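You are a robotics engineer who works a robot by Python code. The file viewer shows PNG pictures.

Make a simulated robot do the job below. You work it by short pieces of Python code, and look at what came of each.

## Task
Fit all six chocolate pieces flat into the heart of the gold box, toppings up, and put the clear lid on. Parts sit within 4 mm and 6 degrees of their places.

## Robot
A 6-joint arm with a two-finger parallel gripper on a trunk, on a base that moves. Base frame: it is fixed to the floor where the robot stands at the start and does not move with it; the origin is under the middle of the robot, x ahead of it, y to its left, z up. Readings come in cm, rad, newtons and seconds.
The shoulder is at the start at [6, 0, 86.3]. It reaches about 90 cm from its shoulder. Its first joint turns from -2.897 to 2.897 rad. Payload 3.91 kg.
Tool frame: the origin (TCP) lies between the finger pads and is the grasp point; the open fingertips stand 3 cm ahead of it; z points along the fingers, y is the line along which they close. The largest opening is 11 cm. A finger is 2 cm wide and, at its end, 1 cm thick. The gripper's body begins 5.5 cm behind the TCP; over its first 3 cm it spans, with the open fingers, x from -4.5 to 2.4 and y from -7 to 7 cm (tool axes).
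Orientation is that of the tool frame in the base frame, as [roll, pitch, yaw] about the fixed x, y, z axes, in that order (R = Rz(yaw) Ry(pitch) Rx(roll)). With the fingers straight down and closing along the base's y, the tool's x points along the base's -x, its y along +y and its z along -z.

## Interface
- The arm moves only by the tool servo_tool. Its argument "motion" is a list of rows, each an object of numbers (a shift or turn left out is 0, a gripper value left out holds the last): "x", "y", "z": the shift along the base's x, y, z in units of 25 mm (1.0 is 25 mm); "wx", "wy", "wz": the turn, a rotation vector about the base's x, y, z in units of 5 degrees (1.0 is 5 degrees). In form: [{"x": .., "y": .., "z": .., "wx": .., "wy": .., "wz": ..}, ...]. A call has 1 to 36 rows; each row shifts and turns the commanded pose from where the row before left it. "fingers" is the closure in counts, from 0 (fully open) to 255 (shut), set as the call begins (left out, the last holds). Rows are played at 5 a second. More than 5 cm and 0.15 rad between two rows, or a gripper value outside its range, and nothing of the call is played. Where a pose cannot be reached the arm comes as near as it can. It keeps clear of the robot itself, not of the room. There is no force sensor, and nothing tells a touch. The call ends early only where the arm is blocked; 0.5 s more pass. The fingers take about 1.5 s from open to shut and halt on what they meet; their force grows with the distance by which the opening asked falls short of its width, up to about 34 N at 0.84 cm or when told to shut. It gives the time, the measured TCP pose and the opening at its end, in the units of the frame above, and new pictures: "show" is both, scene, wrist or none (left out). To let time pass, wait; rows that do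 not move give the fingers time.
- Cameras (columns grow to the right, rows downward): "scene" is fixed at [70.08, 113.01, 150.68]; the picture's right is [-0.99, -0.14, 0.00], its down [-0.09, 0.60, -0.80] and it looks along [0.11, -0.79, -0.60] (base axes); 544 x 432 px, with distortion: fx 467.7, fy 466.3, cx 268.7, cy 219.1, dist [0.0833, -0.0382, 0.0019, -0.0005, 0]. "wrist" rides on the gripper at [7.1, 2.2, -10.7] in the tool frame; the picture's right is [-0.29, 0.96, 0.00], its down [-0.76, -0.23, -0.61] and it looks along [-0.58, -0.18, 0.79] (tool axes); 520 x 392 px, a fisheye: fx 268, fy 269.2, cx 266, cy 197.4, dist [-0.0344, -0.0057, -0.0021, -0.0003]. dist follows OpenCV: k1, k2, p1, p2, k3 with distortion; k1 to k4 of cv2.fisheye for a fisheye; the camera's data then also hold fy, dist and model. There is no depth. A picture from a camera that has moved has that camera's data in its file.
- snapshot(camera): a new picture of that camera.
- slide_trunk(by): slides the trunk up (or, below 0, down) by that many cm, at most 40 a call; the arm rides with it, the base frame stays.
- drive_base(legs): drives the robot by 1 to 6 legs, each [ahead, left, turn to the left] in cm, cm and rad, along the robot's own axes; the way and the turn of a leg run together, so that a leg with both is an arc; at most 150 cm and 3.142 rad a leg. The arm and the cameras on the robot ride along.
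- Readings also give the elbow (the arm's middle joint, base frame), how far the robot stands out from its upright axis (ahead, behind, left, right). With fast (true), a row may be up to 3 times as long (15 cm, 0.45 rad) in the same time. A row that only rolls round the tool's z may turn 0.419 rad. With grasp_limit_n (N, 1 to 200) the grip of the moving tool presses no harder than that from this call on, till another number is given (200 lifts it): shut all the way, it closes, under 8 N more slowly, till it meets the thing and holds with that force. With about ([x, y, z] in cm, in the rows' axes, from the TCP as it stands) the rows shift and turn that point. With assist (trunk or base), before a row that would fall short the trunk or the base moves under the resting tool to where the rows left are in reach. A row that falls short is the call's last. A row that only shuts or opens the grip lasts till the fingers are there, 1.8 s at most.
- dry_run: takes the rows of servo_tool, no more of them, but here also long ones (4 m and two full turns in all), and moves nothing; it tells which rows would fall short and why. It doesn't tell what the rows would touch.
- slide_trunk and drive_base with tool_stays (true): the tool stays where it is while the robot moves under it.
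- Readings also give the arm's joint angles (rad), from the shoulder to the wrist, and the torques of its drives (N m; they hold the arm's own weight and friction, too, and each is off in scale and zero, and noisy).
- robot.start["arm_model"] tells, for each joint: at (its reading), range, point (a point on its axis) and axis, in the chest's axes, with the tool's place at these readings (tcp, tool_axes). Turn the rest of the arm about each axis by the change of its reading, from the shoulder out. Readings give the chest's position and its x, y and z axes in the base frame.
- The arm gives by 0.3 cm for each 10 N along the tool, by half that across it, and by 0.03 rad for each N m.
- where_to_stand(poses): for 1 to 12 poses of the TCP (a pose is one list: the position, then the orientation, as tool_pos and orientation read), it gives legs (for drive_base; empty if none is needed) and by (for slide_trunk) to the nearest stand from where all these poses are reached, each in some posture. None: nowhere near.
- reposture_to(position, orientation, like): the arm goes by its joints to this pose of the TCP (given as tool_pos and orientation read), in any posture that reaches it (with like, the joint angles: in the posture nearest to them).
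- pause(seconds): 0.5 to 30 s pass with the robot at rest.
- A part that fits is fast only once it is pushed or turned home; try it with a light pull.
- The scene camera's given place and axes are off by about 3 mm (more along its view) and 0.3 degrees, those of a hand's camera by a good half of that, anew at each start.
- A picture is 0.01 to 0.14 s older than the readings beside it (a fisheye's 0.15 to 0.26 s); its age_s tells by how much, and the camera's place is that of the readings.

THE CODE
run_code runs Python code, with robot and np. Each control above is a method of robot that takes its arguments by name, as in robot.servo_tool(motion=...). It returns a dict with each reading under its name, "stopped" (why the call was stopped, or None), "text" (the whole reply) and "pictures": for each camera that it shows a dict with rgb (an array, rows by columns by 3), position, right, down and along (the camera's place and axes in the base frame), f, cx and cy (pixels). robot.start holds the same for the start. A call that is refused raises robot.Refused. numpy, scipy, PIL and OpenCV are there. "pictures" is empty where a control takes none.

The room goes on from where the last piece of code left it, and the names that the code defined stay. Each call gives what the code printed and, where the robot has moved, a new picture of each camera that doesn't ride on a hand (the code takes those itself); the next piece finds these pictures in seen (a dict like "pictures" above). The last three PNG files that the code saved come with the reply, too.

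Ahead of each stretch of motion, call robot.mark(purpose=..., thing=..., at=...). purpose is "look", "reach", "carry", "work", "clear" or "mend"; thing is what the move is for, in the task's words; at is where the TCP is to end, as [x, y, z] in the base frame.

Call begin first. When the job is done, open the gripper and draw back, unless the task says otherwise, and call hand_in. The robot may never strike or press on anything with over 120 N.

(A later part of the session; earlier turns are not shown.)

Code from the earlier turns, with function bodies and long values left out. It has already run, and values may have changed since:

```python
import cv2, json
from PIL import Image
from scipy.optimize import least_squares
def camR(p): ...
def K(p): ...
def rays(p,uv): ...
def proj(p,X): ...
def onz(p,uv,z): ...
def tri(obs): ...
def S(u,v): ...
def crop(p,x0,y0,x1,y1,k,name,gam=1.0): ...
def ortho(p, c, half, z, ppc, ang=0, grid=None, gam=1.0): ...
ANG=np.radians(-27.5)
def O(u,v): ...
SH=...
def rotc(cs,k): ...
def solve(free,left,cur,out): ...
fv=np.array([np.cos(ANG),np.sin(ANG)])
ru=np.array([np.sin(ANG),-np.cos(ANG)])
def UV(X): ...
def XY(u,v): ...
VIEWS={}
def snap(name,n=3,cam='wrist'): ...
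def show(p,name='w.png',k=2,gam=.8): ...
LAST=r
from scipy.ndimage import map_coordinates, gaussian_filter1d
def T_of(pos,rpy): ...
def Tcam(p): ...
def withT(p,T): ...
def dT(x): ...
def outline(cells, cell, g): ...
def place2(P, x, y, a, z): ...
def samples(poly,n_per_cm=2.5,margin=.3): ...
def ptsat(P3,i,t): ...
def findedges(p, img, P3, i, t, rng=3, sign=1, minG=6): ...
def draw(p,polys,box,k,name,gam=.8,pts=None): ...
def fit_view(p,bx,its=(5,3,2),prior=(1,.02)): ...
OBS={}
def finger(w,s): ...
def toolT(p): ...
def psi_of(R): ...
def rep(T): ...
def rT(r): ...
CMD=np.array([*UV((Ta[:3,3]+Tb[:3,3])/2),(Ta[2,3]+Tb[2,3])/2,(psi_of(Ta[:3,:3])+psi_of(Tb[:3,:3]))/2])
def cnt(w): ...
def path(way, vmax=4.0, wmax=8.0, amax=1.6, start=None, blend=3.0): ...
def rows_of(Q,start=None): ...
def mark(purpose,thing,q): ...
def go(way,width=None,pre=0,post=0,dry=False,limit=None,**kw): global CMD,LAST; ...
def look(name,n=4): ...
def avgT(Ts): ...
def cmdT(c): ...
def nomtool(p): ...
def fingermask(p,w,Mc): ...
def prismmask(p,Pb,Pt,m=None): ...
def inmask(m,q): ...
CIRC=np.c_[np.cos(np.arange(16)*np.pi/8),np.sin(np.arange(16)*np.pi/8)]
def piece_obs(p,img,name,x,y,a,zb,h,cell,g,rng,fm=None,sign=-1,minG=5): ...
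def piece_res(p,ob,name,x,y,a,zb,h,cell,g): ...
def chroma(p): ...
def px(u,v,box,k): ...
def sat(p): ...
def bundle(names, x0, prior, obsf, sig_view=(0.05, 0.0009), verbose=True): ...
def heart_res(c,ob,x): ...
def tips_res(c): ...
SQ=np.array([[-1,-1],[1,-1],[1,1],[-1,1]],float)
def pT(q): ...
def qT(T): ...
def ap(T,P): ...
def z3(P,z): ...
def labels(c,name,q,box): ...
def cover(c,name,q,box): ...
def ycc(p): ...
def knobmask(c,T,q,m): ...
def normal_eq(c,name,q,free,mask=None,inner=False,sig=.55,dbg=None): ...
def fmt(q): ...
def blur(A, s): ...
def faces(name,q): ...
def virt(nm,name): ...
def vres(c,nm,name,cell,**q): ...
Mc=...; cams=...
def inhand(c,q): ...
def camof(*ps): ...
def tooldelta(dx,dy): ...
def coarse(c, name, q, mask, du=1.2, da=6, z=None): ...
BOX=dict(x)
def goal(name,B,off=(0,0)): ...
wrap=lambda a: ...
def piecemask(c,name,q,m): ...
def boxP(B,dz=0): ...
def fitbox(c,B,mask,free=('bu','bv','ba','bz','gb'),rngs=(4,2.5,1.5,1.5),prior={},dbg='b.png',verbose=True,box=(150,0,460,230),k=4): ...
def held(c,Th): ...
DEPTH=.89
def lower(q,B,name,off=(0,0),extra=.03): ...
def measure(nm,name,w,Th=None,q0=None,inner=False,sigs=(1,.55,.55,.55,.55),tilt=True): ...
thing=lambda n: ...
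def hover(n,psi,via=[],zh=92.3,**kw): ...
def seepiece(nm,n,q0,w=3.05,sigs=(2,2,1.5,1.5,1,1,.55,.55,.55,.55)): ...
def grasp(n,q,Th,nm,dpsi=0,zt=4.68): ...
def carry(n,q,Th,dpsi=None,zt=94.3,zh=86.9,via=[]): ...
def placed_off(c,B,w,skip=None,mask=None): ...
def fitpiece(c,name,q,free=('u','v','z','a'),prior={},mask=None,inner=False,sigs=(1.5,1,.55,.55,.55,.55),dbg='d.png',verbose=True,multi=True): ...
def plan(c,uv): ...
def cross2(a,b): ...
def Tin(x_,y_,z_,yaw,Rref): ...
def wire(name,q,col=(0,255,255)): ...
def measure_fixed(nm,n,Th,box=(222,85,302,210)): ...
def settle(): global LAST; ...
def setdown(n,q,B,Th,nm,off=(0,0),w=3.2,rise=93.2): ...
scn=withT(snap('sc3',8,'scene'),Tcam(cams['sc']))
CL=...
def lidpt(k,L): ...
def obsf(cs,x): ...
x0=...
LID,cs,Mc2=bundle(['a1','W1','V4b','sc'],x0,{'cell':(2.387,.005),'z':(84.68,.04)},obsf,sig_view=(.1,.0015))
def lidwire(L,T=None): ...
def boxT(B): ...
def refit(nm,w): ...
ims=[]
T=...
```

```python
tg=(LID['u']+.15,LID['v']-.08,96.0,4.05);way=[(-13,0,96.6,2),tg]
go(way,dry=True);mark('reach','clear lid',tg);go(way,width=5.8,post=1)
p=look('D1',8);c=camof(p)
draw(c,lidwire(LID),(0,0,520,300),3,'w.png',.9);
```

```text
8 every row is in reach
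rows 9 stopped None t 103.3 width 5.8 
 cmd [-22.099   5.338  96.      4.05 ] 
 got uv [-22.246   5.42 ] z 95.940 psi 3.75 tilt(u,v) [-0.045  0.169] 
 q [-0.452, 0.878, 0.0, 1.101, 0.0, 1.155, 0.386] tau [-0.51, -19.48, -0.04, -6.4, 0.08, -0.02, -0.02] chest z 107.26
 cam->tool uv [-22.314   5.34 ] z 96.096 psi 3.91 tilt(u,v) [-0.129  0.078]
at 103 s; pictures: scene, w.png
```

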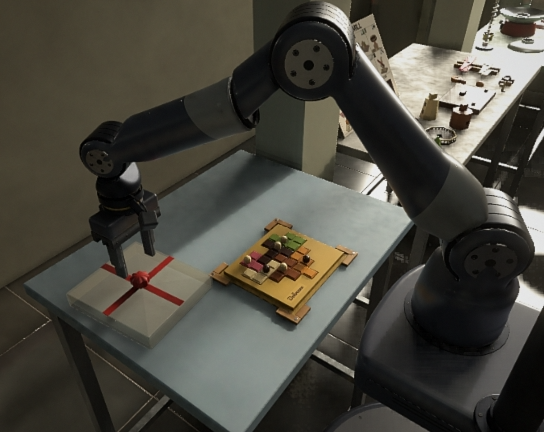

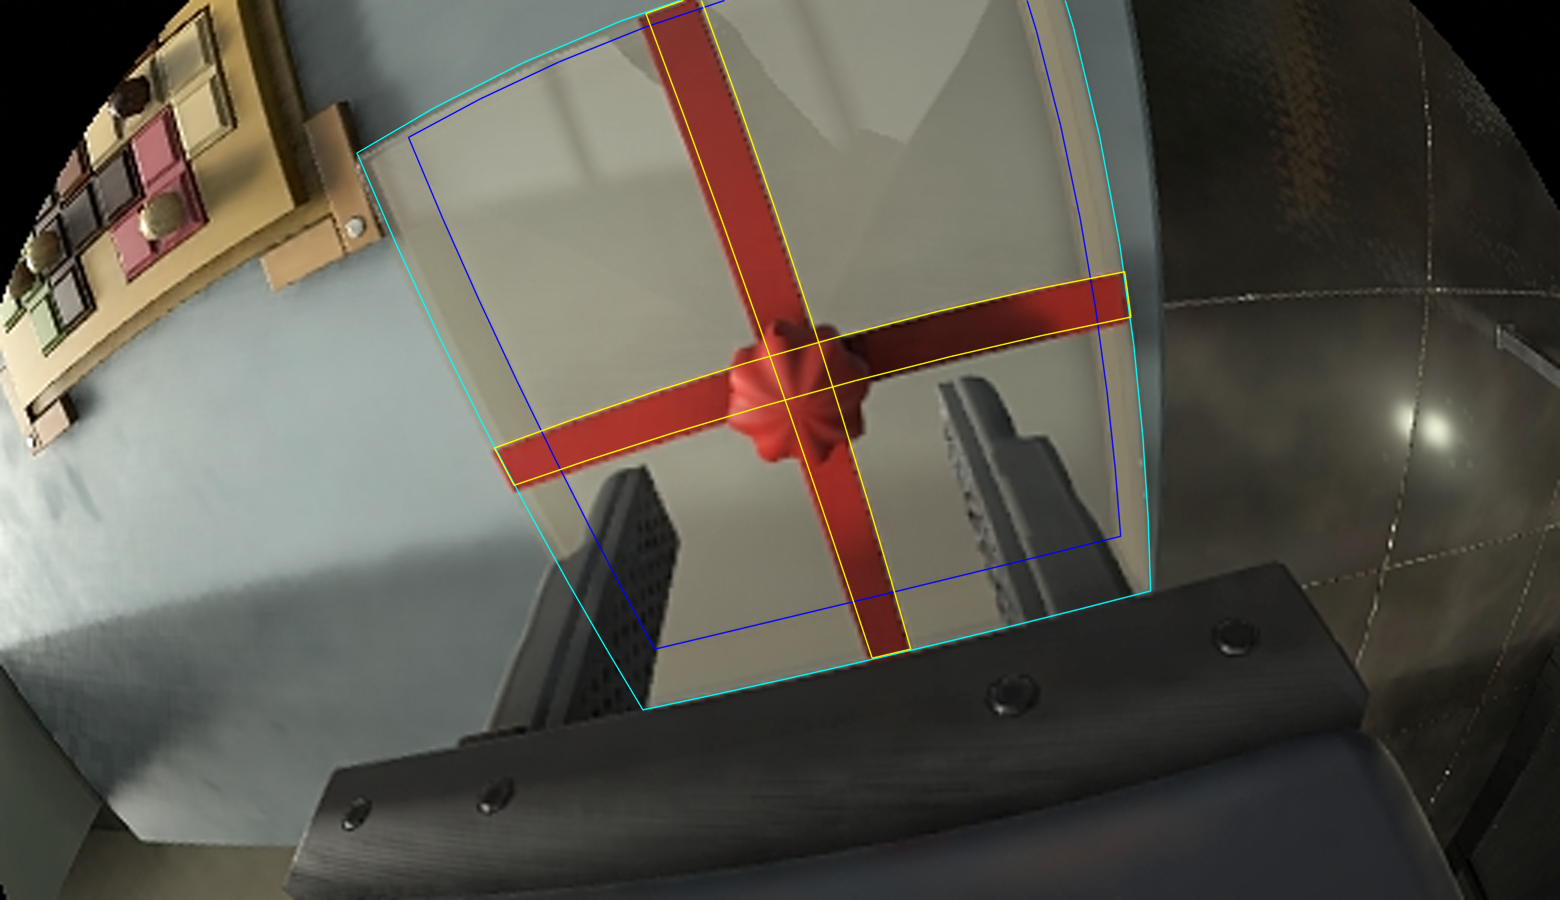

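```python
def cross_poly(L):
    x_,y_,w=L['rx'],L['ry'],L['rw']
    return np.array([[w,-y_],[w,-w],[x_,-w],[x_,w],[w,w],[w,y_],[-w,y_],[-w,w],[-x_,w],[-x_,-w],[-w,-w],[-w,-y_]])
def bowmask(c,L,m):
    P=np.vstack([z3(CIRC*1.7,L['H']),z3(CIRC*1.95,L['H']+1.4),z3(CIRC*1.2,L['H']+2.4)])
    cv2.fillConvexPoly(m,cv2.convexHull(np.round((proj(c,ap(pT(L),P))+.5)*4-.5).astype(np.int32)),255);return m
def fitlid(c,L,fm,free=('u','v','z','a','rw'),prior={},rngs=(4,2.5,1.5,1.5),dbg='w.png',edges=False):
    L={'tx':0,'ty':0,**L};img=c['rgb'][...,1].astype(float)
    mk=lambda L:ap(pT(L),z3(cross_poly(L),L['H']));mo=lambda L:ap(pT(L),z3(SQ*[L['Lx'],L['Ly']],L['H']-.03))
    i,t=samples(cross_poly(L),6,.2);i2,t2=samples(SQ*[L['Lx'],L['Ly']],2,.5)
    for rng in rngs:
        m=bowmask(c,L,fm.copy());e,n,ok,G=findedges(c,img,mk(L),i,t,rng,1,4);q=proj(c,ptsat(mk(L),i,t))
        for s_ in(-2.5,0,2.5): ok&=~inmask(m,q+s_*n)
        def f(y):
            l={**L,**dict(zip(free,y))}
            return np.r_[((proj(c,ptsat(mk(l),i,t))-e)*n).sum(1)[ok],[(l[k]-a)/s_ for k,(a,s_) in prior.items()]]
        o=least_squares(f,[L[k] for k in free],loss='cauchy',f_scale=.4);L.update(zip(free,o.x))
    r=f(o.x)[:ok.sum()];sd=np.sqrt(np.diag(np.linalg.inv(o.jac.T@o.jac)))*.5
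    print('lid',' '.join('%s=%.3f(%.3f)'%(k,L[k],sd[j]) for j,k in enumerate(free)),'n',ok.sum(),'mad %.2f'%np.median(abs(r)),'ends',{j:round(float(np.mean(r[i[ok]==j])),2) for j in(2,5,8,11) if (i[ok]==j).any()})
    if dbg: draw(c,lidwire(L),(60,0,460,260),3,dbg,.9,pts=e[ok])
    return L
def sideprofile(c,L,fm,z):
    T=pT(L);img=c['rgb'].astype(float)
    for side,(ax,sg) in {'+x':(0,1),'-x':(0,-1),'+y':(1,1),'-y':(1,-1)}.items():
        h0=(L['Lx'],L['Ly'])[ax];ds=np.arange(-.7,.5,.02)
        for rng in((-7,-1.5),(1.5,7)):
            tt=np.linspace(*rng,50);P=np.zeros((len(ds),len(tt),3));P[...,ax]=sg*(h0+ds[:,None]);P[...,1-ax]=tt;P[...,2]=z
            qq=proj(c,ap(T,P.reshape(-1,3)));ok=(~inmask(fm,qq)&(qq[:,1]>2)&(qq[:,0]>2)&(qq[:,0]<517)).reshape(P.shape[:2]).all(0)
            if ok.sum()<10: continue
            pr=np.stack([map_coordinates(img[...,k],[qq[:,1],qq[:,0]],order=3).reshape(P.shape[:2])[:,ok].mean(1) for k in range(3)],1)
            gr=np.linalg.norm(np.gradient(gaussian_filter1d(pr,1,axis=0),axis=0),axis=1)
            print(' ',side,rng,[(round(float(h0+ds[j]),2),round(float(gr[j]),1)) for j in range(1,len(ds)-1) if gr[j]>1 and gr[j]>=gr[j-1] and gr[j]>=gr[j+1]])
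L0={k:LID[k] for k in('u','v','z','a','H','Lx','Ly','rx','ry','rw')}
fm=fingermask(p,5.7,Mc)
L=fitlid(c,L0,fm);inhand(c,L)
L2=fitlid(c,L,fm,free=('u','v','a','rw','rx','ry','tx','ty'),dbg=None)
sideprofile(c,L,fm,L['H'])
```

```text
lid u=-22.152(0.004) v=5.519(0.014) z=84.723(0.035) a=4.236(0.025) rw=0.694(0.003) n 358 mad 0.10 ends {2: 0.19, 8: 0.09, 11: -0.6}
 piece origin in tool [-0.131 -0.088 11.289] piece z in tool (deg) [-0.086  0.052] yaw -90.33
lid u=-22.159(0.009) v=5.526(0.025) a=4.263(0.055) rw=0.694(0.003) rx=8.689(0.013) ry=9.892(0.026) tx=0.128(0.458) ty=0.127(0.165) n 356 mad 0.10 ends {2: 0.01, 8: 0.09, 11: 0.0}
  +x (-7, -1.5) [(8.2, 3.0), (8.72, 3.1)]
  -x (-7, -1.5) [(8.24, 2.6), (8.36, 1.5), (8.72, 8.0), (8.86, 2.1)]
  -x (1.5, 7) [(8.24, 1.7), (8.72, 9.1), (8.9, 1.9)]
  -y (1.5, 7) [(9.37, 1.1), (9.57, 1.2), (9.69, 1.6), (9.83, 12.4), (9.97, 4.2)]
at 103 s; pictures: w.png
```

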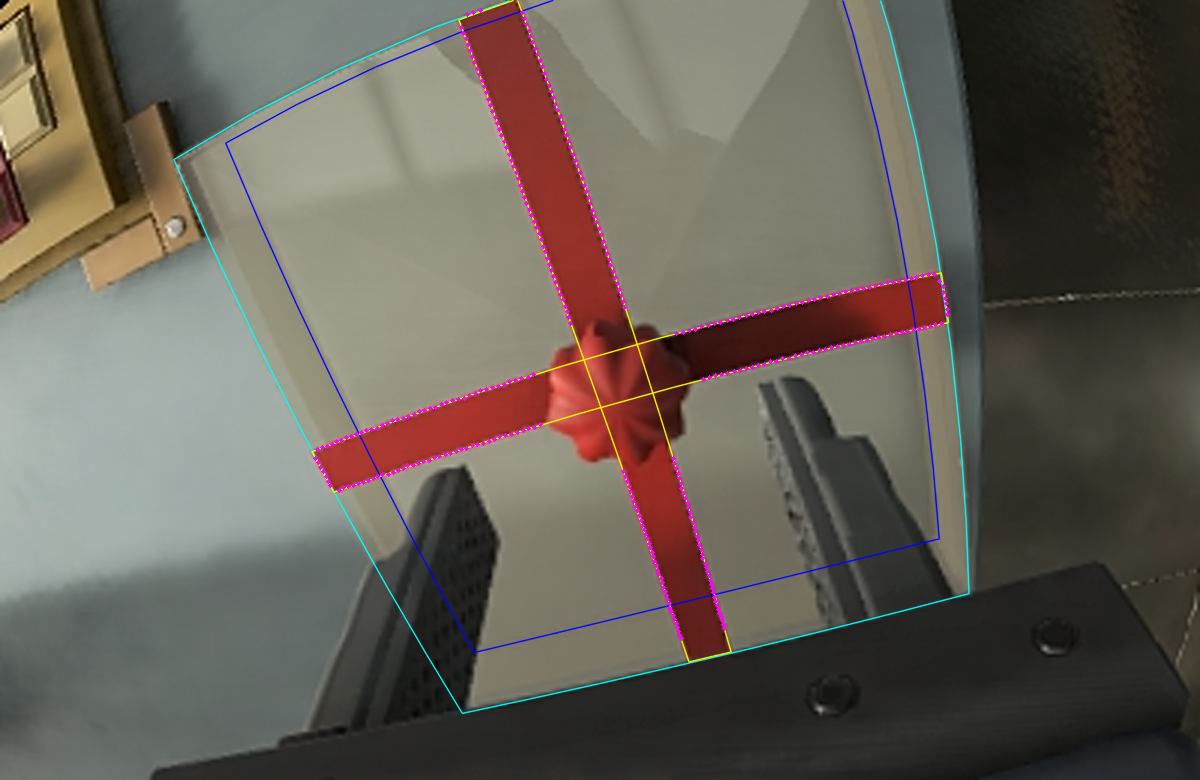

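```python
L.update(rx=8.70,ry=9.89,Lx=8.72,Ly=9.91)
L=fitlid(c,L,fm,dbg=None);Th=inhand(c,L)
tg=(*(CMD[:2]+tooldelta(Th[0,3],Th[1,3])),CMD[2]-(Th[2,3]-L['H']-3.55),CMD[3]+.3)
mark('reach','clear lid',tg);go([(tg[0],tg[1],tg[2]+2.8,tg[3]),tg],blend=.8,vmax=1.6,amax=.7,post=1)
p=look('D2',6);c=camof(p);L=fitlid(c,L,fingermask(p,5.7,Mc),dbg=None);Th=inhand(c,L)
if abs(Th[0,3])<.3 and abs(Th[1,3])<.3:
    go([],width=0,post=1,limit=28)
    p=look('D3',8);c=camof(p);wl=LAST['width'];fm=fingermask(p,wl,Mc)
    L=fitlid(c,L,fm);Th=inhand(c,L)
    L2=fitlid(c,L,fm,free=('u','v','z','a','rw','tx','ty'),dbg=None);inhand(c,L2)
    sideprofile(c,L,fm,L['H'])
```

```text
lid u=-22.150(0.004) v=5.528(0.011) z=84.702(0.027) a=4.235(0.025) rw=0.695(0.003) n 359 mad 0.10 ends {2: 0.15, 8: 0.04, 11: -0.13}
 piece origin in tool [-0.139 -0.091 11.31 ] piece z in tool (deg) [-0.086  0.052] yaw -90.33
rows 7 stopped None t 104.8 width 5.8 
 cmd [-22.018   5.484  91.375   4.35 ] 
 got uv [-22.279   5.527] z 91.410 psi 4.32 tilt(u,v) [-0.051  0.226] 
 q [-0.45, 0.949, 0.0, 1.124, -0.002, 1.063, 0.375] tau [-0.83, -19.09, -0.08, -6.06, 0.04, -0.05, 0.02] chest z 107.26
 cam->tool uv [-22.204   5.5  ] z 91.348 psi 4.37 tilt(u,v) [0.067 0.129]
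lid u=-22.206(0.004) v=5.531(0.011) z=84.556(0.020) a=4.161(0.028) rw=0.697(0.003) n 249 mad 0.10 ends {2: 0.0, 8: -0.04}
 piece origin in tool [-0.017  0.038  6.822] piece z in tool (deg) [-0.118 -0.014] yaw -89.81
rows 1 stopped None t 106.3 width 3.08 
 cmd [-22.018   5.484  91.375   4.35 ] 
 got uv [-22.258   5.594] z 91.410 psi 4.43 tilt(u,v) [0.148 0.011] 
 q [-0.45, 0.953, 0.0, 1.119, -0.003, 1.07, 0.375] tau [-0.57, -19.51, -0.15, -6.55, -0.04, 0.2, 0.08] chest z 107.26
 cam->tool uv [-22.276   5.43 ] z 91.469 psi 4.28 tilt(u,v) [ 0.173 -0.125]
lid u=-22.161(0.004) v=5.553(0.012) z=84.738(0.023) a=4.185(0.028) rw=0.698(0.003) n 261 mad 0.10 ends {2: 0.07, 8: -0.11}
 piece origin in tool [-0.054 -0.015  6.681] piece z in tool (deg) [ 0.046 -0.104] yaw -89.83
lid u=-22.168(0.008) v=5.549(0.021) z=84.744(0.021) a=4.208(0.050) rw=0.697(0.003) tx=0.001(0.335) ty=0.107(0.114) n 261 mad 0.10 ends {2: -0.03, 8: 0.08}
 piece origin in tool [-0.051 -0.007  6.674] piece z in tool (deg) [ 0.055 -0.21 ] yaw -89.85
  +x (-7, -1.5) [(8.16, 2.3), (8.72, 4.7)]
  +x (1.5, 7) [(8.06, 1.3), (8.22, 2.9), (8.72, 2.7)]
  -x (-7, -1.5) [(8.22, 2.7), (8.32, 2.5), (8.72, 9.1), (8.84, 1.3)]
  -x (1.5, 7) [(8.22, 1.4), (8.72, 9.9), (9.16, 5.6)]
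  -y (1.5, 7) [(9.55, 1.3), (9.75, 2.9), (9.83, 14.7), (9.95, 4.1)]
at 106 s; pictures: scene, w.png
```

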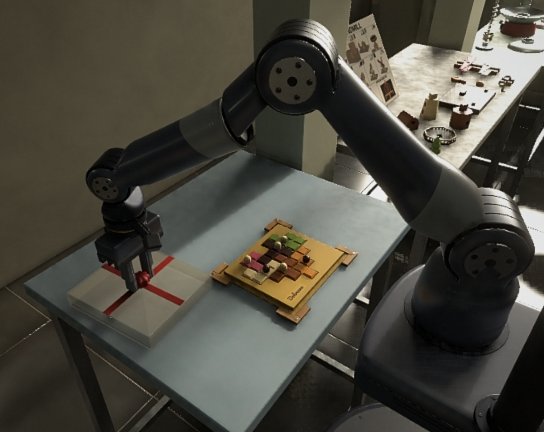

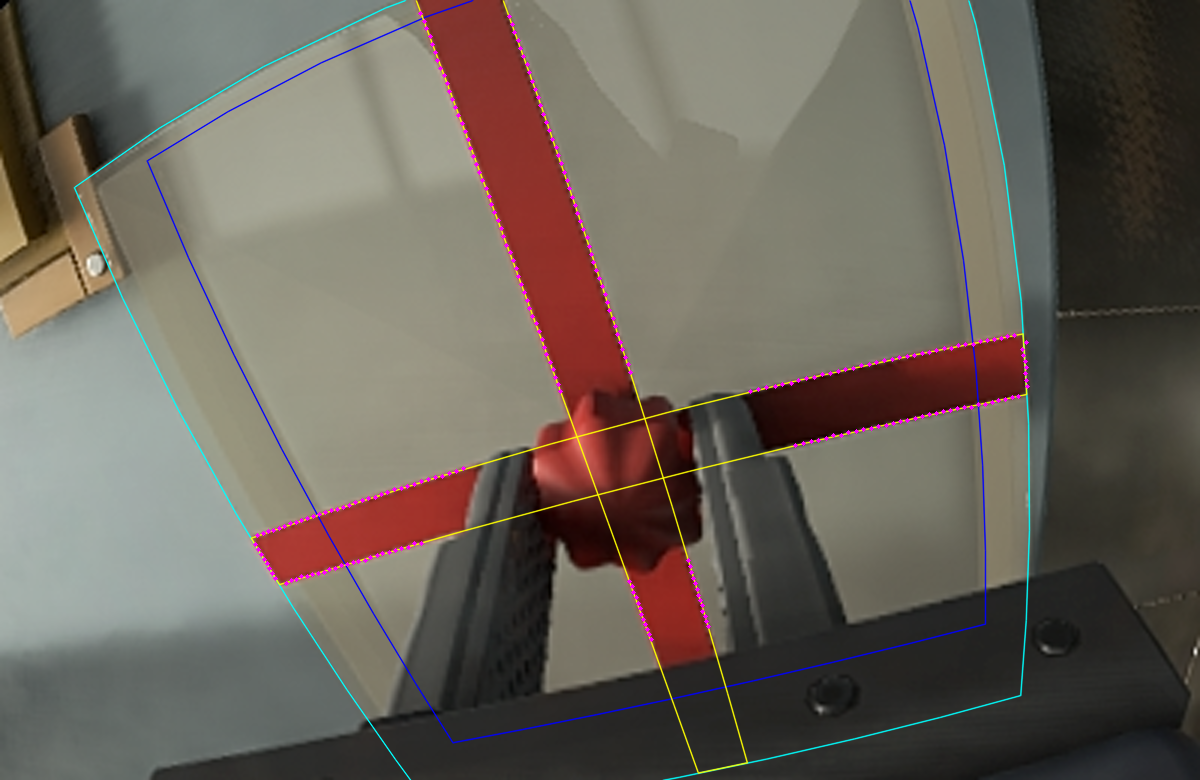

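```python
HOLD=Th
Bn={**BOX,'bu':.30,'bv':-10.76,'ba':-.5};Tb=boxT(Bn);cu,cv=UV(Tb[:3,3])
psi=CMD[3]+(89.5-L['a']);o=cmdT([0,0,0,psi])[:3,:3]@[Th[0,3],Th[1,3],0]
tg=(cu-o[:2]@ru+.08,cv-o[:2]@fv,86.7+Th[2,3],psi)
way=[(CMD[0],CMD[1],96.6,CMD[3]+2),(tg[0],tg[1],96.6,psi-1),tg]
go(way,dry=True,blend=2.0,vmax=3,wmax=7,amax=1.0);mark('carry','clear lid',tg);go(way,blend=2.0,vmax=3,wmax=7,amax=1.0,post=1);settle()
p=look('D4',16);c=camof(p);fm=fingermask(p,wl,Mc)
L=fitlid(c,{**L,**held(c,HOLD)},fm,dbg=None);Th=inhand(c,L)
L2=fitlid(c,L,fm,free=('u','v','z','a','rw','tx','ty'),dbg=None);inhand(c,L2)
crop(p,60,0,460,260,3,'w.png',1)
draw(c,[(boxP(Bn),(0,255,255)),(ap(Tb,z3(SQ*[9.53,8.34],0)),(0,255,0))],(60,0,460,260),3,'o.png',1);
```

```text
18 every row is in reach
rows 19 stopped None t 111.0 width 3.08 
 cmd [  0.423 -11.969  93.381  89.665] 
 got uv [  0.3   -11.794] z 93.540 psi 89.70 tilt(u,v) [-0.115 -0.091] 
 q [-0.059, 0.452, 0.0, 1.972, 0.003, 0.717, -1.51] tau [-1.21, -10.4, -0.04, -4.61, 0.06, -0.04, 0.07] chest z 107.26
 rest uv [  0.282 -11.781] z 93.530 psi 89.70 tilt(u,v) [-0.115 -0.091]
 cam->tool uv [  0.204 -11.821] z 93.473 psi 89.67 tilt(u,v) [-0.053 -0.09 ]
lid u=0.238(0.013) v=-11.844(0.005) z=86.804(0.025) a=89.493(0.028) rw=0.696(0.003) n 262 mad 0.10 ends {2: 0.28, 8: -0.19}
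 piece origin in tool [-0.059 -0.02   6.657] piece z in tool (deg) [ 0.046 -0.104] yaw -89.82
lid u=0.263(0.021) v=-11.854(0.007) z=86.803(0.018) a=89.493(0.050) rw=0.696(0.002) tx=-0.268(0.091) ty=-0.346(0.343) n 262 mad 0.10 ends {2: 0.08, 8: -0.06}
 piece origin in tool [-0.033 -0.01   6.658] piece z in tool (deg) [-0.403 -0.206] yaw -89.81
at 112 s; pictures: scene, w.png, o.png
```

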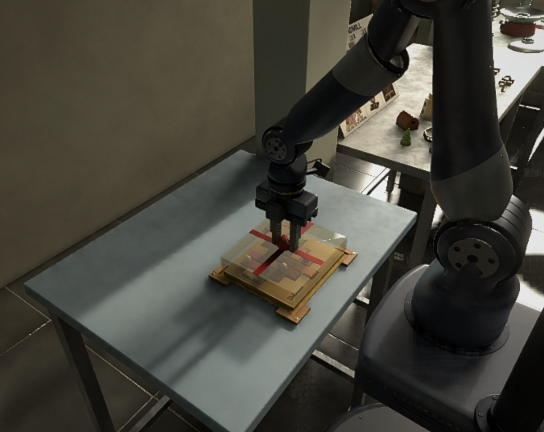

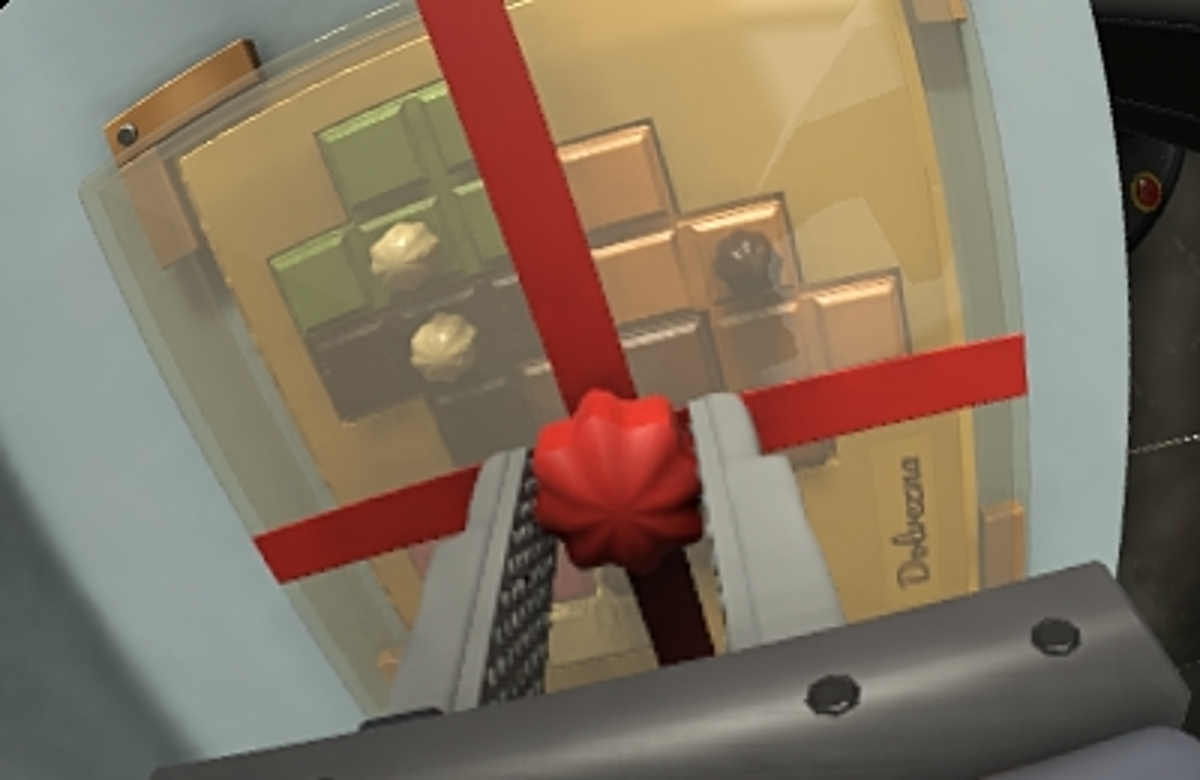

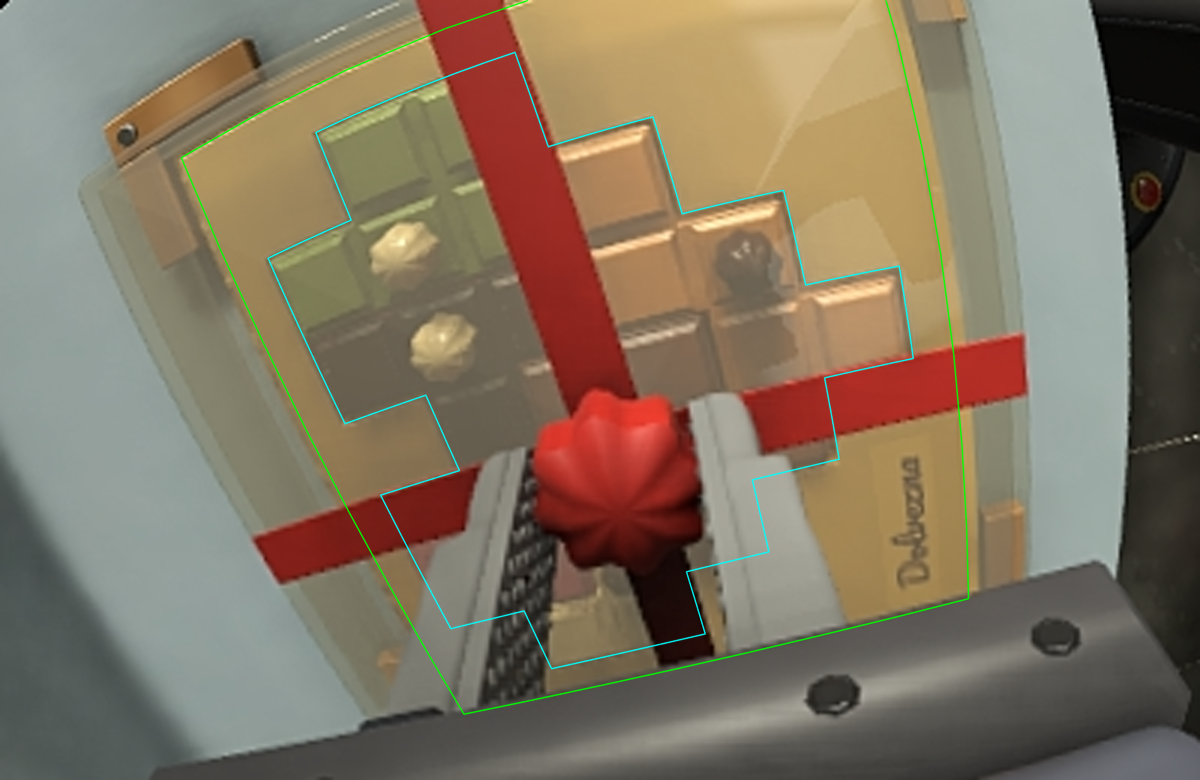

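```python
def lidmask(c,L,fm):
    m=bowmask(c,L,fm.copy());P=ap(pT(L),z3(cross_poly({**L,'rw':L['rw']+.05}),L['H']));return prismmask(c,P,P,m)
def lidrel(c,L,fm,B0,dbg='b.png'):
    m=lidmask(c,L,fm)
    B,ob=fitbox(c,B0,m,free=('bu','bv','ba','bz'),rngs=(2.5,1.5,1.5,1.5),dbg=dbg,box=(60,0,460,260),k=3)
    R=np.linalg.inv(boxT(B))@pT(L)
    print(' lid bottom in box frame: du %.3f dv %.3f dz %.3f da %.2f'%(*R[:3,3],np.degrees(np.arctan2(R[1,0],R[0,0]))-90))
    return B,R
B,R=lidrel(c,L,fm,Bn)
B2,_=fitbox(c,B,lidmask(c,L,fm),free=('bu','bv','ba','bz','gb'),rngs=(1.5,1.5),dbg=None)
m=lidmask(c,L,fm)
for n in('P','W','F'):
    g=goal(n,B);r=fitpiece(c,n,{**g,'z':B['bz']-DEPTH},free=('u','v','a'),mask=m,inner=True,sigs=(.8,.55,.55,.55),dbg=None,verbose=False,multi=False)
    print(n,'du %.3f dv %.3f da %.2f'%(r['u']-g['u'],r['v']-g['v'],wrap(r['a']-g['a'])))
Lb={**qT(boxT(B)),'Lx':9.53,'Ly':8.34};sideprofile(c,Lb,m,0)
sideprofile(c,L,fm,L['H'])
```

```text
box bu=0.327(0.006) bv=-10.726(0.006) ba=-0.485(0.059) bz=86.105(0.014) n 162 mad px 0.10
 lid bottom in box frame: du -0.080 dv 0.075 dz 0.699 da -0.02
box bu=0.309(0.011) bv=-10.715(0.009) ba=-0.554(0.066) bz=86.052(0.032) gb=0.069(0.009) n 164 mad px 0.10
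P du -0.004 dv 0.012 da -0.11
W du -0.068 dv 0.024 da -0.49
F du 0.042 dv 0.053 da -0.36
  +x (1.5, 7) [(9.31, 2.6), (9.39, 15.8), (9.49, 23.2), (9.61, 4.7), (9.71, 2.0), (9.83, 4.4), (9.95, 7.4)]
  +y (-7, -1.5) [(8.28, 1.8), (8.48, 3.0)]
  +y (1.5, 7) [(8.32, 2.3), (8.46, 2.2)]
  -y (-7, -1.5) [(8.18, 1.2), (8.32, 5.1), (8.7, 8.0)]
  -y (1.5, 7) [(8.24, 2.0), (8.34, 2.6), (8.66, 8.6)]
  +x (-7, -1.5) [(8.18, 4.3), (8.58, 2.5), (8.7, 7.3)]
  +x (1.5, 7) [(8.18, 2.8), (8.56, 1.4), (8.7, 5.6)]
  -x (-7, -1.5) [(8.2, 2.3), (8.32, 6.9), (8.54, 1.2), (8.64, 3.7), (8.74, 10.1)]
  -x (1.5, 7) [(8.2, 1.2), (8.32, 4.1), (8.54, 2.7), (8.76, 6.9)]
  -y (1.5, 7) [(9.25, 3.5), (9.35, 4.5), (9.45, 3.8), (9.61, 16.7), (9.71, 11.4), (9.85, 7.2), (9.93, 10.9), (10.03, 1.3), (10.33, 1.1)]
at 112 s; pictures: b.png
```

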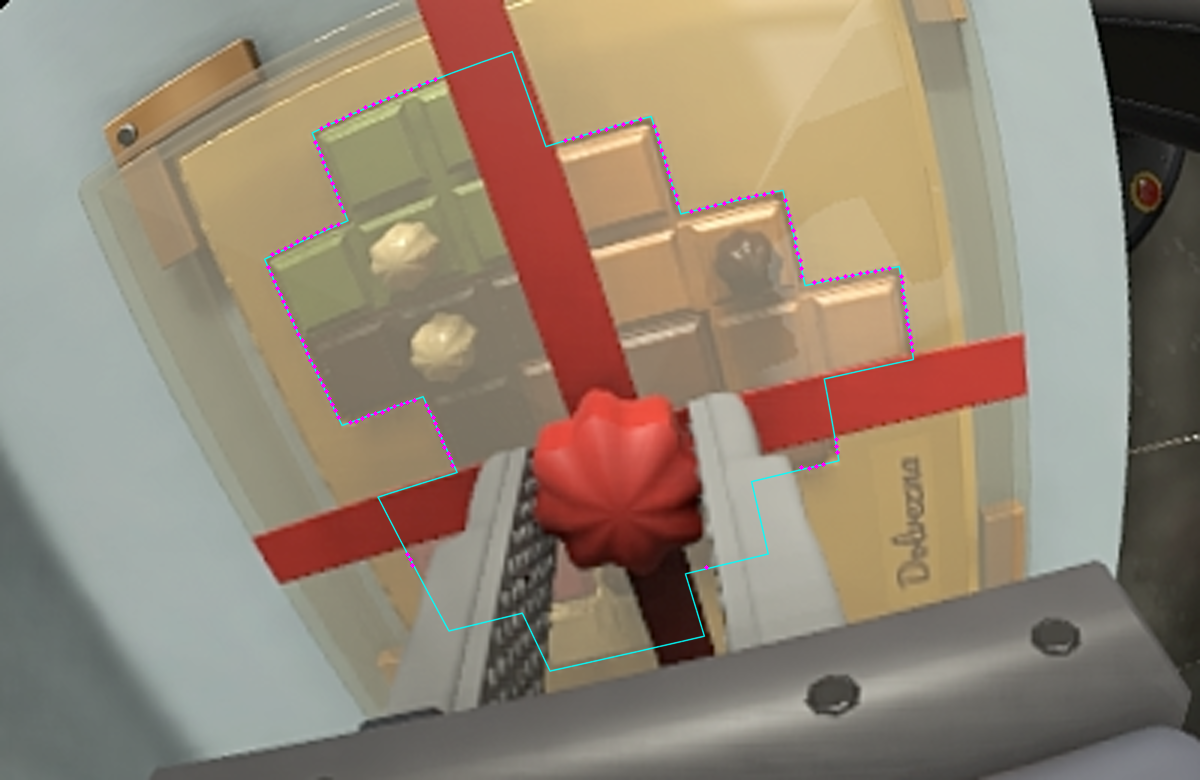

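```python
w1=(CMD[0]+.075,CMD[1]-.075,CMD[2]-.3,CMD[3]);tg=(w1[0],w1[1],CMD[2]-1.66,CMD[3])
mark('carry','clear lid',tg);go([w1,tg],blend=.1,vmax=.35,amax=.2,post=2)
p=look('D5',16);c=camof(p)
L=fitlid(c,{**L,**held(c,Th)},fm,dbg=None);Th=inhand(c,L)
L2=fitlid(c,L,fm,free=('u','v','z','a','rw','tx','ty'),dbg=None);inhand(c,L2)
B,R=lidrel(c,L,fm,B)
s5=withT(snap('sc5',8,'scene'),Tcam(cs['sc']));crop(s5,195,200,375,335,7,'sc.png',.6)
```

```text
rows 9 stopped None t 113.4 width 3.08 
 cmd [  0.498 -12.044  91.721  89.665] 
 got uv [  0.285 -11.96 ] z 91.840 psi 89.76 tilt(u,v) [-0.114  0.034] 
 q [-0.058, 0.492, 0.0, 1.988, 0.002, 0.66, -1.51] tau [-0.75, -10.66, -0.04, -3.89, 0.05, 0.23, -0.03] chest z 107.26
 cam->tool uv [  0.24  -12.054] z 91.754 psi 89.73 tilt(u,v) [0.06  0.045]
lid u=0.282(0.012) v=-11.995(0.005) z=85.119(0.023) a=89.531(0.028) rw=0.695(0.003) n 262 mad 0.10 ends {2: 0.25, 8: -0.16}
 piece origin in tool [-0.057 -0.02   6.653] piece z in tool (deg) [ 0.046 -0.104] yaw -89.82
lid u=0.305(0.021) v=-12.004(0.007) z=85.115(0.018) a=89.531(0.050) rw=0.695(0.002) tx=-0.177(0.092) ty=-0.381(0.340) n 262 mad 0.10 ends {2: 0.07, 8: -0.06}
 piece origin in tool [-0.034 -0.011  6.657] piece z in tool (deg) [-0.4   -0.202] yaw -89.81
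box bu=0.293(0.006) bv=-10.747(0.006) ba=-0.410(0.058) bz=86.007(0.014) n 162 mad px 0.10
 lid bottom in box frame: du -0.002 dv -0.055 dz -0.888 da -0.06
at 113 s; pictures: scene, b.png, sc.png
```

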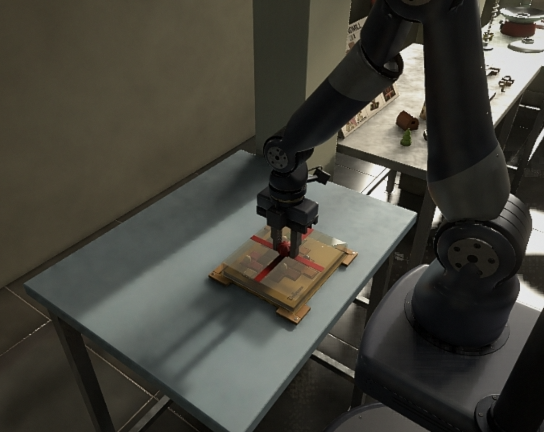

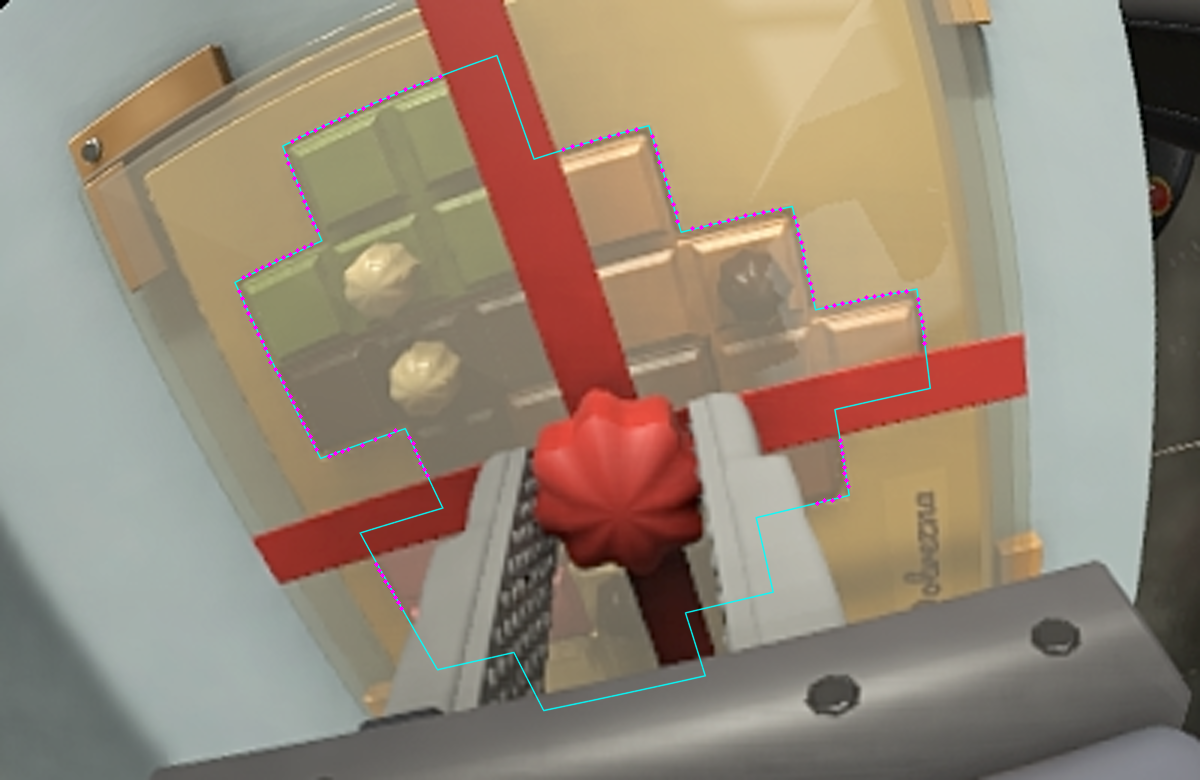

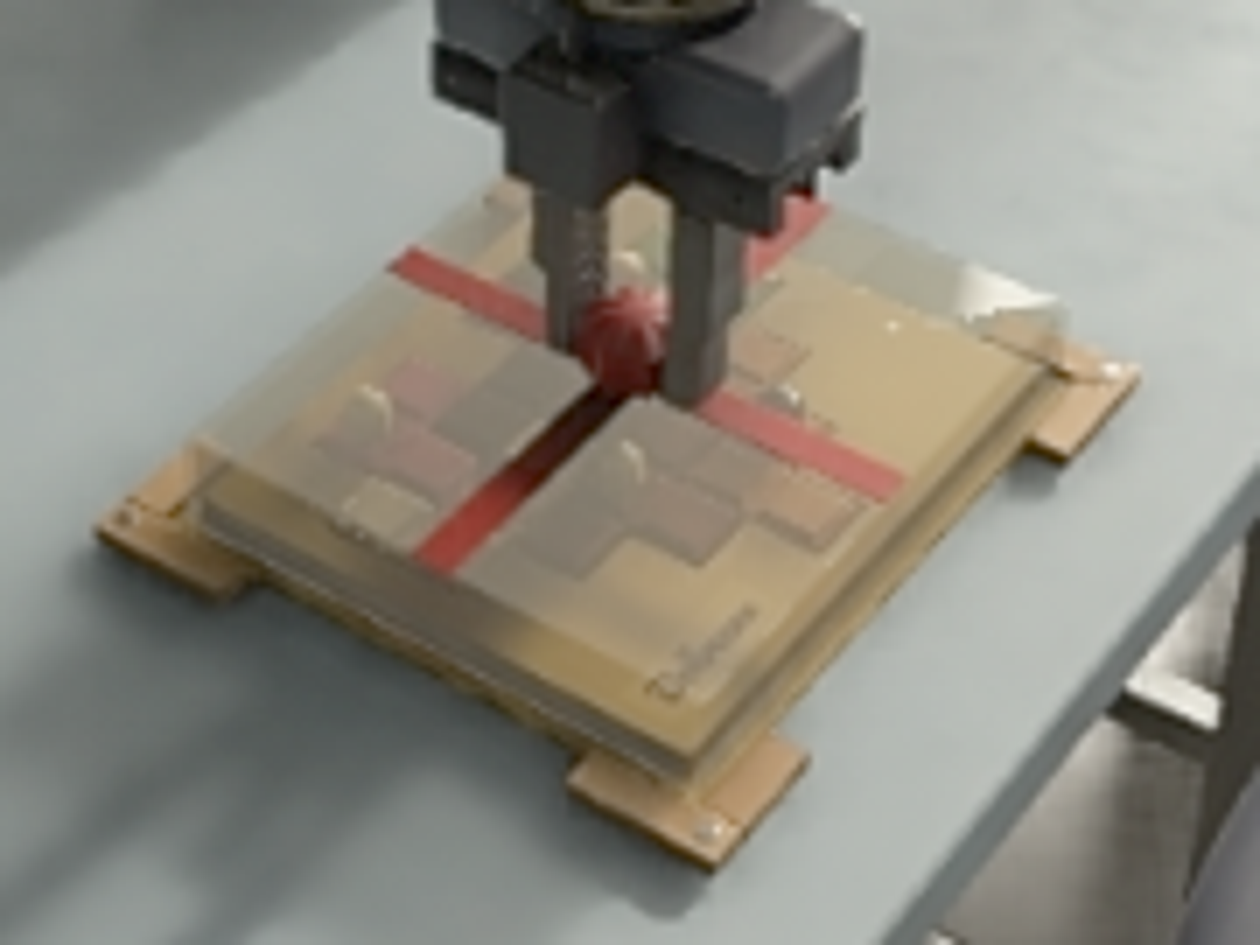

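```python
z0=CMD[2];tg=(CMD[0],CMD[1]+.03,CMD[2]-.55,CMD[3])
mark('work','clear lid',tg);go([tg],vmax=.25,amax=.15,post=2)
p=look('D6',16);c=camof(p)
L=fitlid(c,{**L,**held(c,Th),'z':85.1},fm,dbg=None);Th2=inhand(c,L)
L2=fitlid(c,L,fm,free=('u','v','z','a','rw','tx','ty'),dbg=None);inhand(c,L2)
B,R=lidrel(c,L,fm,{**B,'bz':L['z']+.9})
```

```text
rows 6 stopped None t 114.7 width 3.08 
 cmd [  0.498 -12.014  91.171  89.665] 
 got uv [  0.275 -11.92 ] z 91.820 psi 89.64 tilt(u,v) [-0.171  0.207] 
 q [-0.058, 0.496, 0.0, 1.986, 0.002, 0.658, -1.51] tau [-0.6, -6.33, -0.04, -1.36, -0.05, -0.04, -0.01] chest z 107.1
 cam->tool uv [  0.234 -12.008] z 91.738 psi 89.71 tilt(u,v) [0.052 0.112]
lid u=0.275(0.012) v=-11.948(0.005) z=84.925(0.023) a=89.489(0.028) rw=0.695(0.003) n 262 mad 0.10 ends {2: 0.24, 8: -0.16}
 piece origin in tool [-0.056 -0.02   6.651] piece z in tool (deg) [ 0.046 -0.104] yaw -89.82
lid u=0.299(0.021) v=-11.955(0.007) z=84.921(0.018) a=89.477(0.050) rw=0.695(0.002) tx=-0.076(0.092) ty=-0.363(0.338) n 262 mad 0.10 ends {2: 0.08, 8: -0.06}
 piece origin in tool [-0.033 -0.013  6.655] piece z in tool (deg) [-0.404 -0.18 ] yaw -89.8
box bu=0.300(0.006) bv=-10.736(0.006) ba=-0.451(0.058) bz=85.820(0.013) n 156 mad px 0.10
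 lid bottom in box frame: du -0.015 dv -0.019 dz -0.895 da -0.06
at 115 s; pictures: scene, b.png
```

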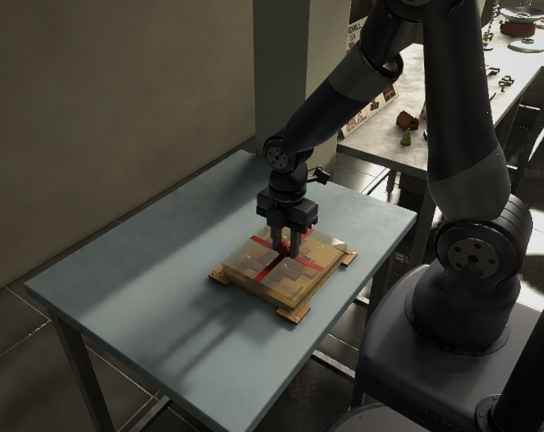

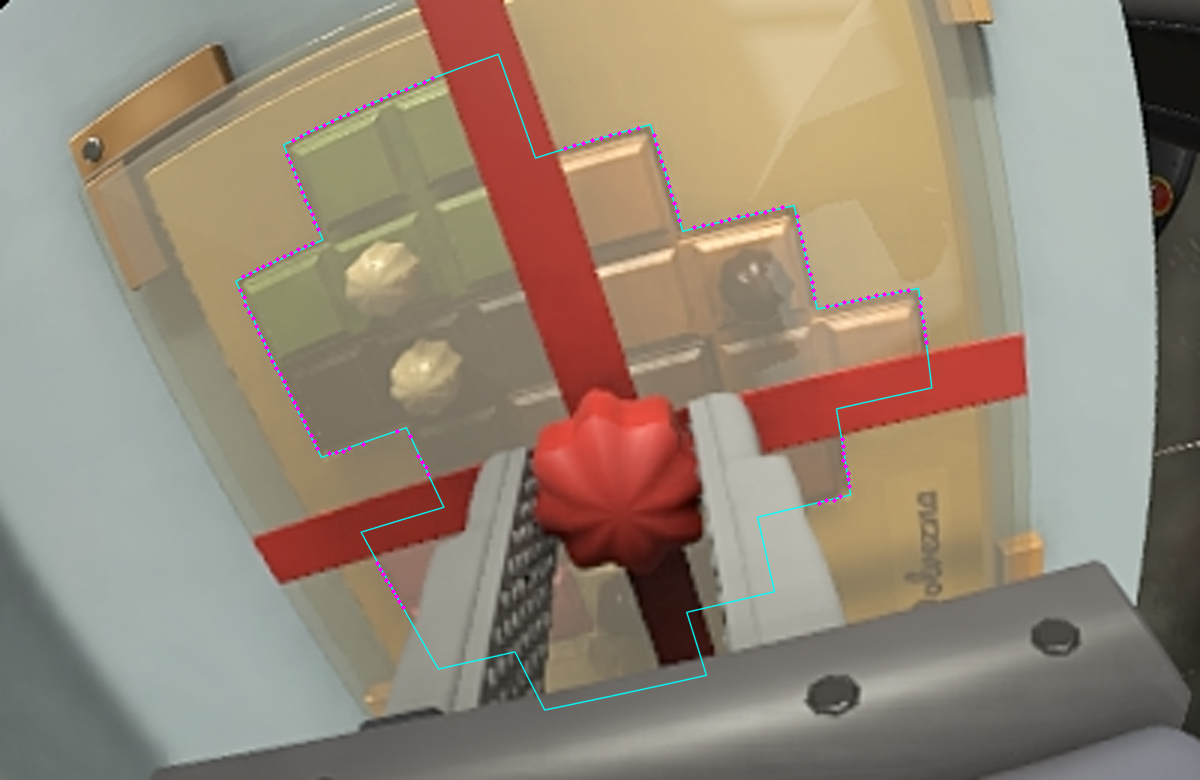

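```python
c3=camof(VIEWS['W3'],VIEWS['W3b']);Bq={**BOX,'bu':.31,'bv':-10.81,'ba':-.5,'bz':85.98};Tb=boxT(Bq)
def prof(cc,Tb,ax,sg,rng,zs):
    h0=(9.53,8.34)[ax];tt=np.linspace(*rng,60);ds=np.arange(-.5,3.5,.03)
    P=np.zeros((len(ds),len(tt),3));P[...,ax]=sg*(h0+ds[:,None]);P[...,1-ax]=tt
    qq=proj(cc,ap(Tb,P.reshape(-1,3)));img=cc['rgb'].astype(float)
    pr=np.stack([map_coordinates(img[...,k],[qq[:,1],qq[:,0]],order=3).reshape(P.shape[:2]).mean(1) for k in range(3)],1)
    gr=np.linalg.norm(np.gradient(gaussian_filter1d(pr,1,axis=0),axis=0),axis=1);cp=ap(np.linalg.inv(Tb),cc['position']);sl=(sg*cp[ax]-h0)/cp[2]
    print('slope %.2f'%sl,[(round(float(ds[j]),2),round(float(gr[j]),1)) for j in range(1,len(ds)-1) if gr[j]>.8 and gr[j]>=gr[j-1] and gr[j]>=gr[j+1]])
    return sl
for nm,cc,ax,sg in(('W3',c3,0,-1),('W2',camof(VIEWS['W2']),0,-1),('scene -u',cs['sc'],0,-1),('scene -v',cs['sc'],1,-1)):
    print(nm,end=' ');prof(cc,Tb,ax,sg,(-1,4),0)
for nm,ax,sg in(('P3b',0,1),('V3',0,-1),('F3',1,-1),('T3',1,1)):
    cc,B_=refit(nm,1);print(nm,end=' ');prof(cc,boxT(B_),ax,sg,(-4,2),0)
s6=withT(snap('sc6',10,'scene'),Tcam(cs['sc']));Tl=boxT(Bq)
a=draw(s6,[],(200,255,320,330),10,None,.55)
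Image.fromarray(a).save('sc.png')
```

```text
W3 slope 0.46 [(0.1, 5.3), (0.25, 46.2), (0.46, 2.1), (0.64, 6.3), (0.76, 2.6), (1.12, 5.6), (1.27, 9.6), (1.57, 6.9), (1.93, 1.9), (2.23, 0.9)]
W2 slope 0.63 [(-0.44, 1.0), (0.19, 6.2), (0.37, 40.1), (0.52, 4.9), (0.64, 2.5), (0.85, 3.5), (1.18, 3.9), (1.39, 5.7), (1.57, 10.6), (1.87, 5.9)]
scene -u slope 0.78 [(-0.26, 1.9), (0.13, 16.0), (0.85, 2.1), (1.15, 1.1), (1.51, 3.3), (1.81, 3.8)]
scene -v slope 0.47 [(-0.23, 1.8), (0.1, 18.3), (0.46, 12.4), (1.12, 8.5), (1.39, 10.6), (2.05, 1.3), (2.23, 1.3)]
P3b slope 0.15 [(-0.23, 2.2), (-0.08, 31.8), (0.1, 43.3), (0.22, 6.1), (0.43, 5.5), (0.55, 1.8), (0.67, 38.5), (0.79, 45.6), (0.91, 8.8), (1.12, 2.2), (3.04, 14.4), (3.37, 8.1)]
V3 slope -0.15 [(-0.23, 1.1), (-0.14, 2.9), (0.01, 34.6), (0.13, 3.1), (0.25, 2.2), (0.55, 4.9), (0.91, 1.2), (2.92, 3.6), (3.07, 4.6)]
F3 slope -0.30 [(-0.17, 1.1), (-0.02, 10.5), (0.1, 1.9), (0.43, 13.1), (0.85, 1.2), (1.27, 0.9)]
T3 slope -0.17 [(-0.44, 1.7), (-0.11, 1.4), (0.04, 12.1), (0.16, 2.1), (0.58, 12.5), (1.03, 1.3), (1.48, 1.5), (1.72, 1.0), (2.74, 1.2), (3.13, 0.8)]
at 115 s; pictures: sc.png
```

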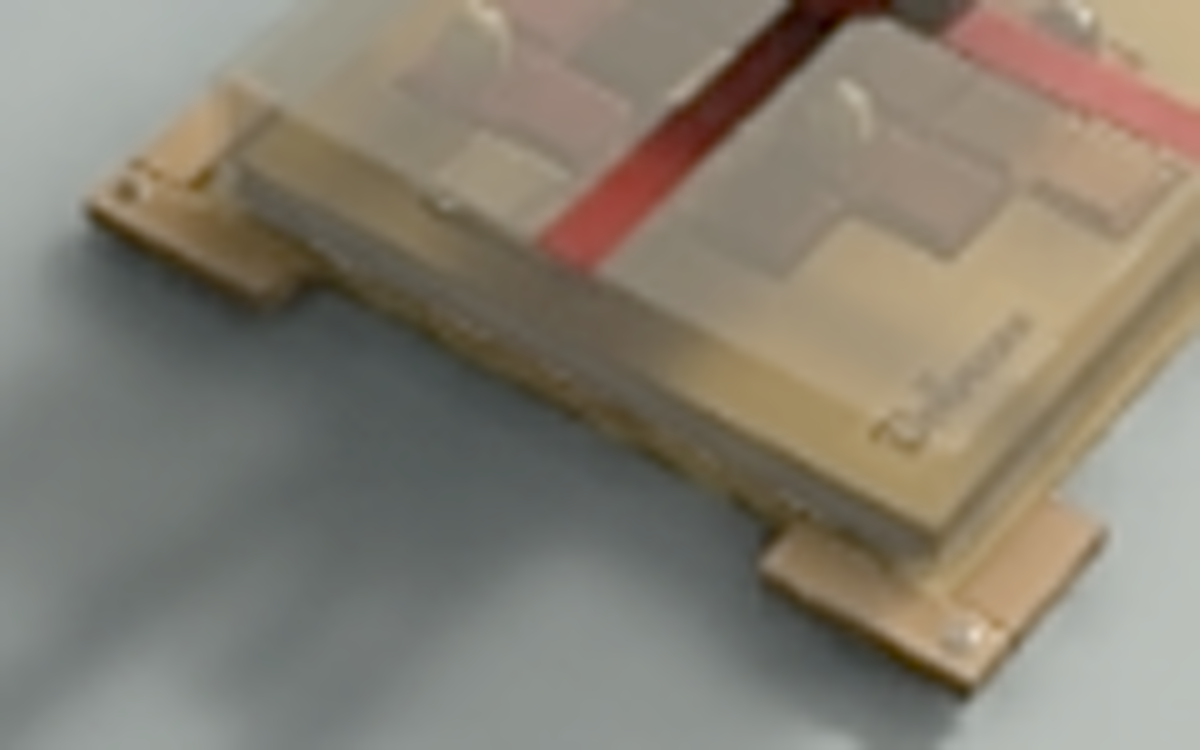

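```python
tg=(CMD[0],CMD[1]-3,106,CMD[3]);mark('clear','clear lid',tg)
go([(CMD[0],CMD[1],z0,CMD[3])],vmax=.4,amax=.3)
go([(CMD[0],CMD[1],97,CMD[3]),tg],width=11,pre=1,vmax=3,amax=1.0,post=1)
p=look('E1',16);c=camof(p);fm=fingermask(p,11,Mc)
L=fitlid(c,{**L,'u':.28,'v':-11.97,'z':85.1,'tx':0,'ty':0},fm,dbg=None)
L2=fitlid(c,L,fm,free=('u','v','z','a','rw','tx','ty'),dbg=None)
B,R=lidrel(c,L,fm,{**B,'bz':L['z']+.9},dbg=None);m=lidmask(c,L,fm)
for n in SH:
    g=goal(n,B)
    try:
        r=fitpiece(c,n,{**g,'z':B['bz']-DEPTH},free=('u','v','a'),mask=m,inner=True,sigs=(.8,.55,.55,.55),dbg=None,verbose=False,multi=False)
        print(n,'du %.2f dv %.2f da %.1f'%(r['u']-g['u'],r['v']-g['v'],wrap(r['a']-g['a'])))
    except Exception as e: print(n,'not seen')
Image.fromarray(ortho(c,boxT(B)[:2,3],14,86.1,36,ANG)).save('o.png')
s7=snap('sc7',10,'scene');crop(s7,195,200,375,335,7,'sc.png',.6)
```

```text
rows 3 stopped None t 115.5 width 3.08 
 cmd [  0.498 -12.014  91.721  89.665] 
 got uv [  0.28  -11.929] z 91.830 psi 89.81 tilt(u,v) [-0.114  0.206] 
 q [-0.058, 0.492, 0.0, 1.988, 0.003, 0.658, -1.51] tau [-0.42, -11.15, -0.01, -3.48, 0.05, 0.24, 0.01] chest z 107.07
rows 10 stopped None t 119.0 width 10.99 
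 cmd [  0.498 -15.014 106.     89.665] 
 got uv [  0.273 -15.078] z 106.040 psi 89.64 tilt(u,v) [0.001 0.091] 
 q [-0.065, 0.105, 0.0, 1.911, 0.0, 1.124, -1.499] tau [-1.09, -5.99, 0.02, -6.76, -0.01, 0.08, 0.06] chest z 107.09
 cam->tool uv [  0.244 -15.09 ] z 106.031 psi 89.64 tilt(u,v) [0.181 0.089]
lid u=0.214(0.013) v=-12.013(0.010) z=85.121(0.051) a=89.507(0.036) rw=0.690(0.004) n 386 mad 0.10 ends {2: 0.19, 5: -0.9, 8: -0.2, 11: 0.15}
lid u=0.169(0.019) v=-12.047(0.017) z=85.159(0.042) a=89.672(0.059) rw=0.689(0.004) tx=-0.539(0.264) ty=1.001(0.267) n 385 mad 0.10 ends {2: -0.03, 5: -0.11, 8: -0.05, 11: 0.13}
box bu=0.303(0.009) bv=-10.809(0.010) ba=-0.522(0.075) bz=86.171(0.034) n 218 mad px 0.11
 lid bottom in box frame: du -0.077 dv -0.011 dz -1.050 da 0.03
W du -0.10 dv 0.02 da -0.5
P du -0.06 dv 0.00 da -0.0
T du -0.04 dv -0.01 da -0.8
V du -0.03 dv 0.01 da -0.3
L du 0.01 dv 0.04 da 1.0
F du 0.00 dv 0.01 da 0.3
at 119 s; pictures: scene, o.png, sc.png
```

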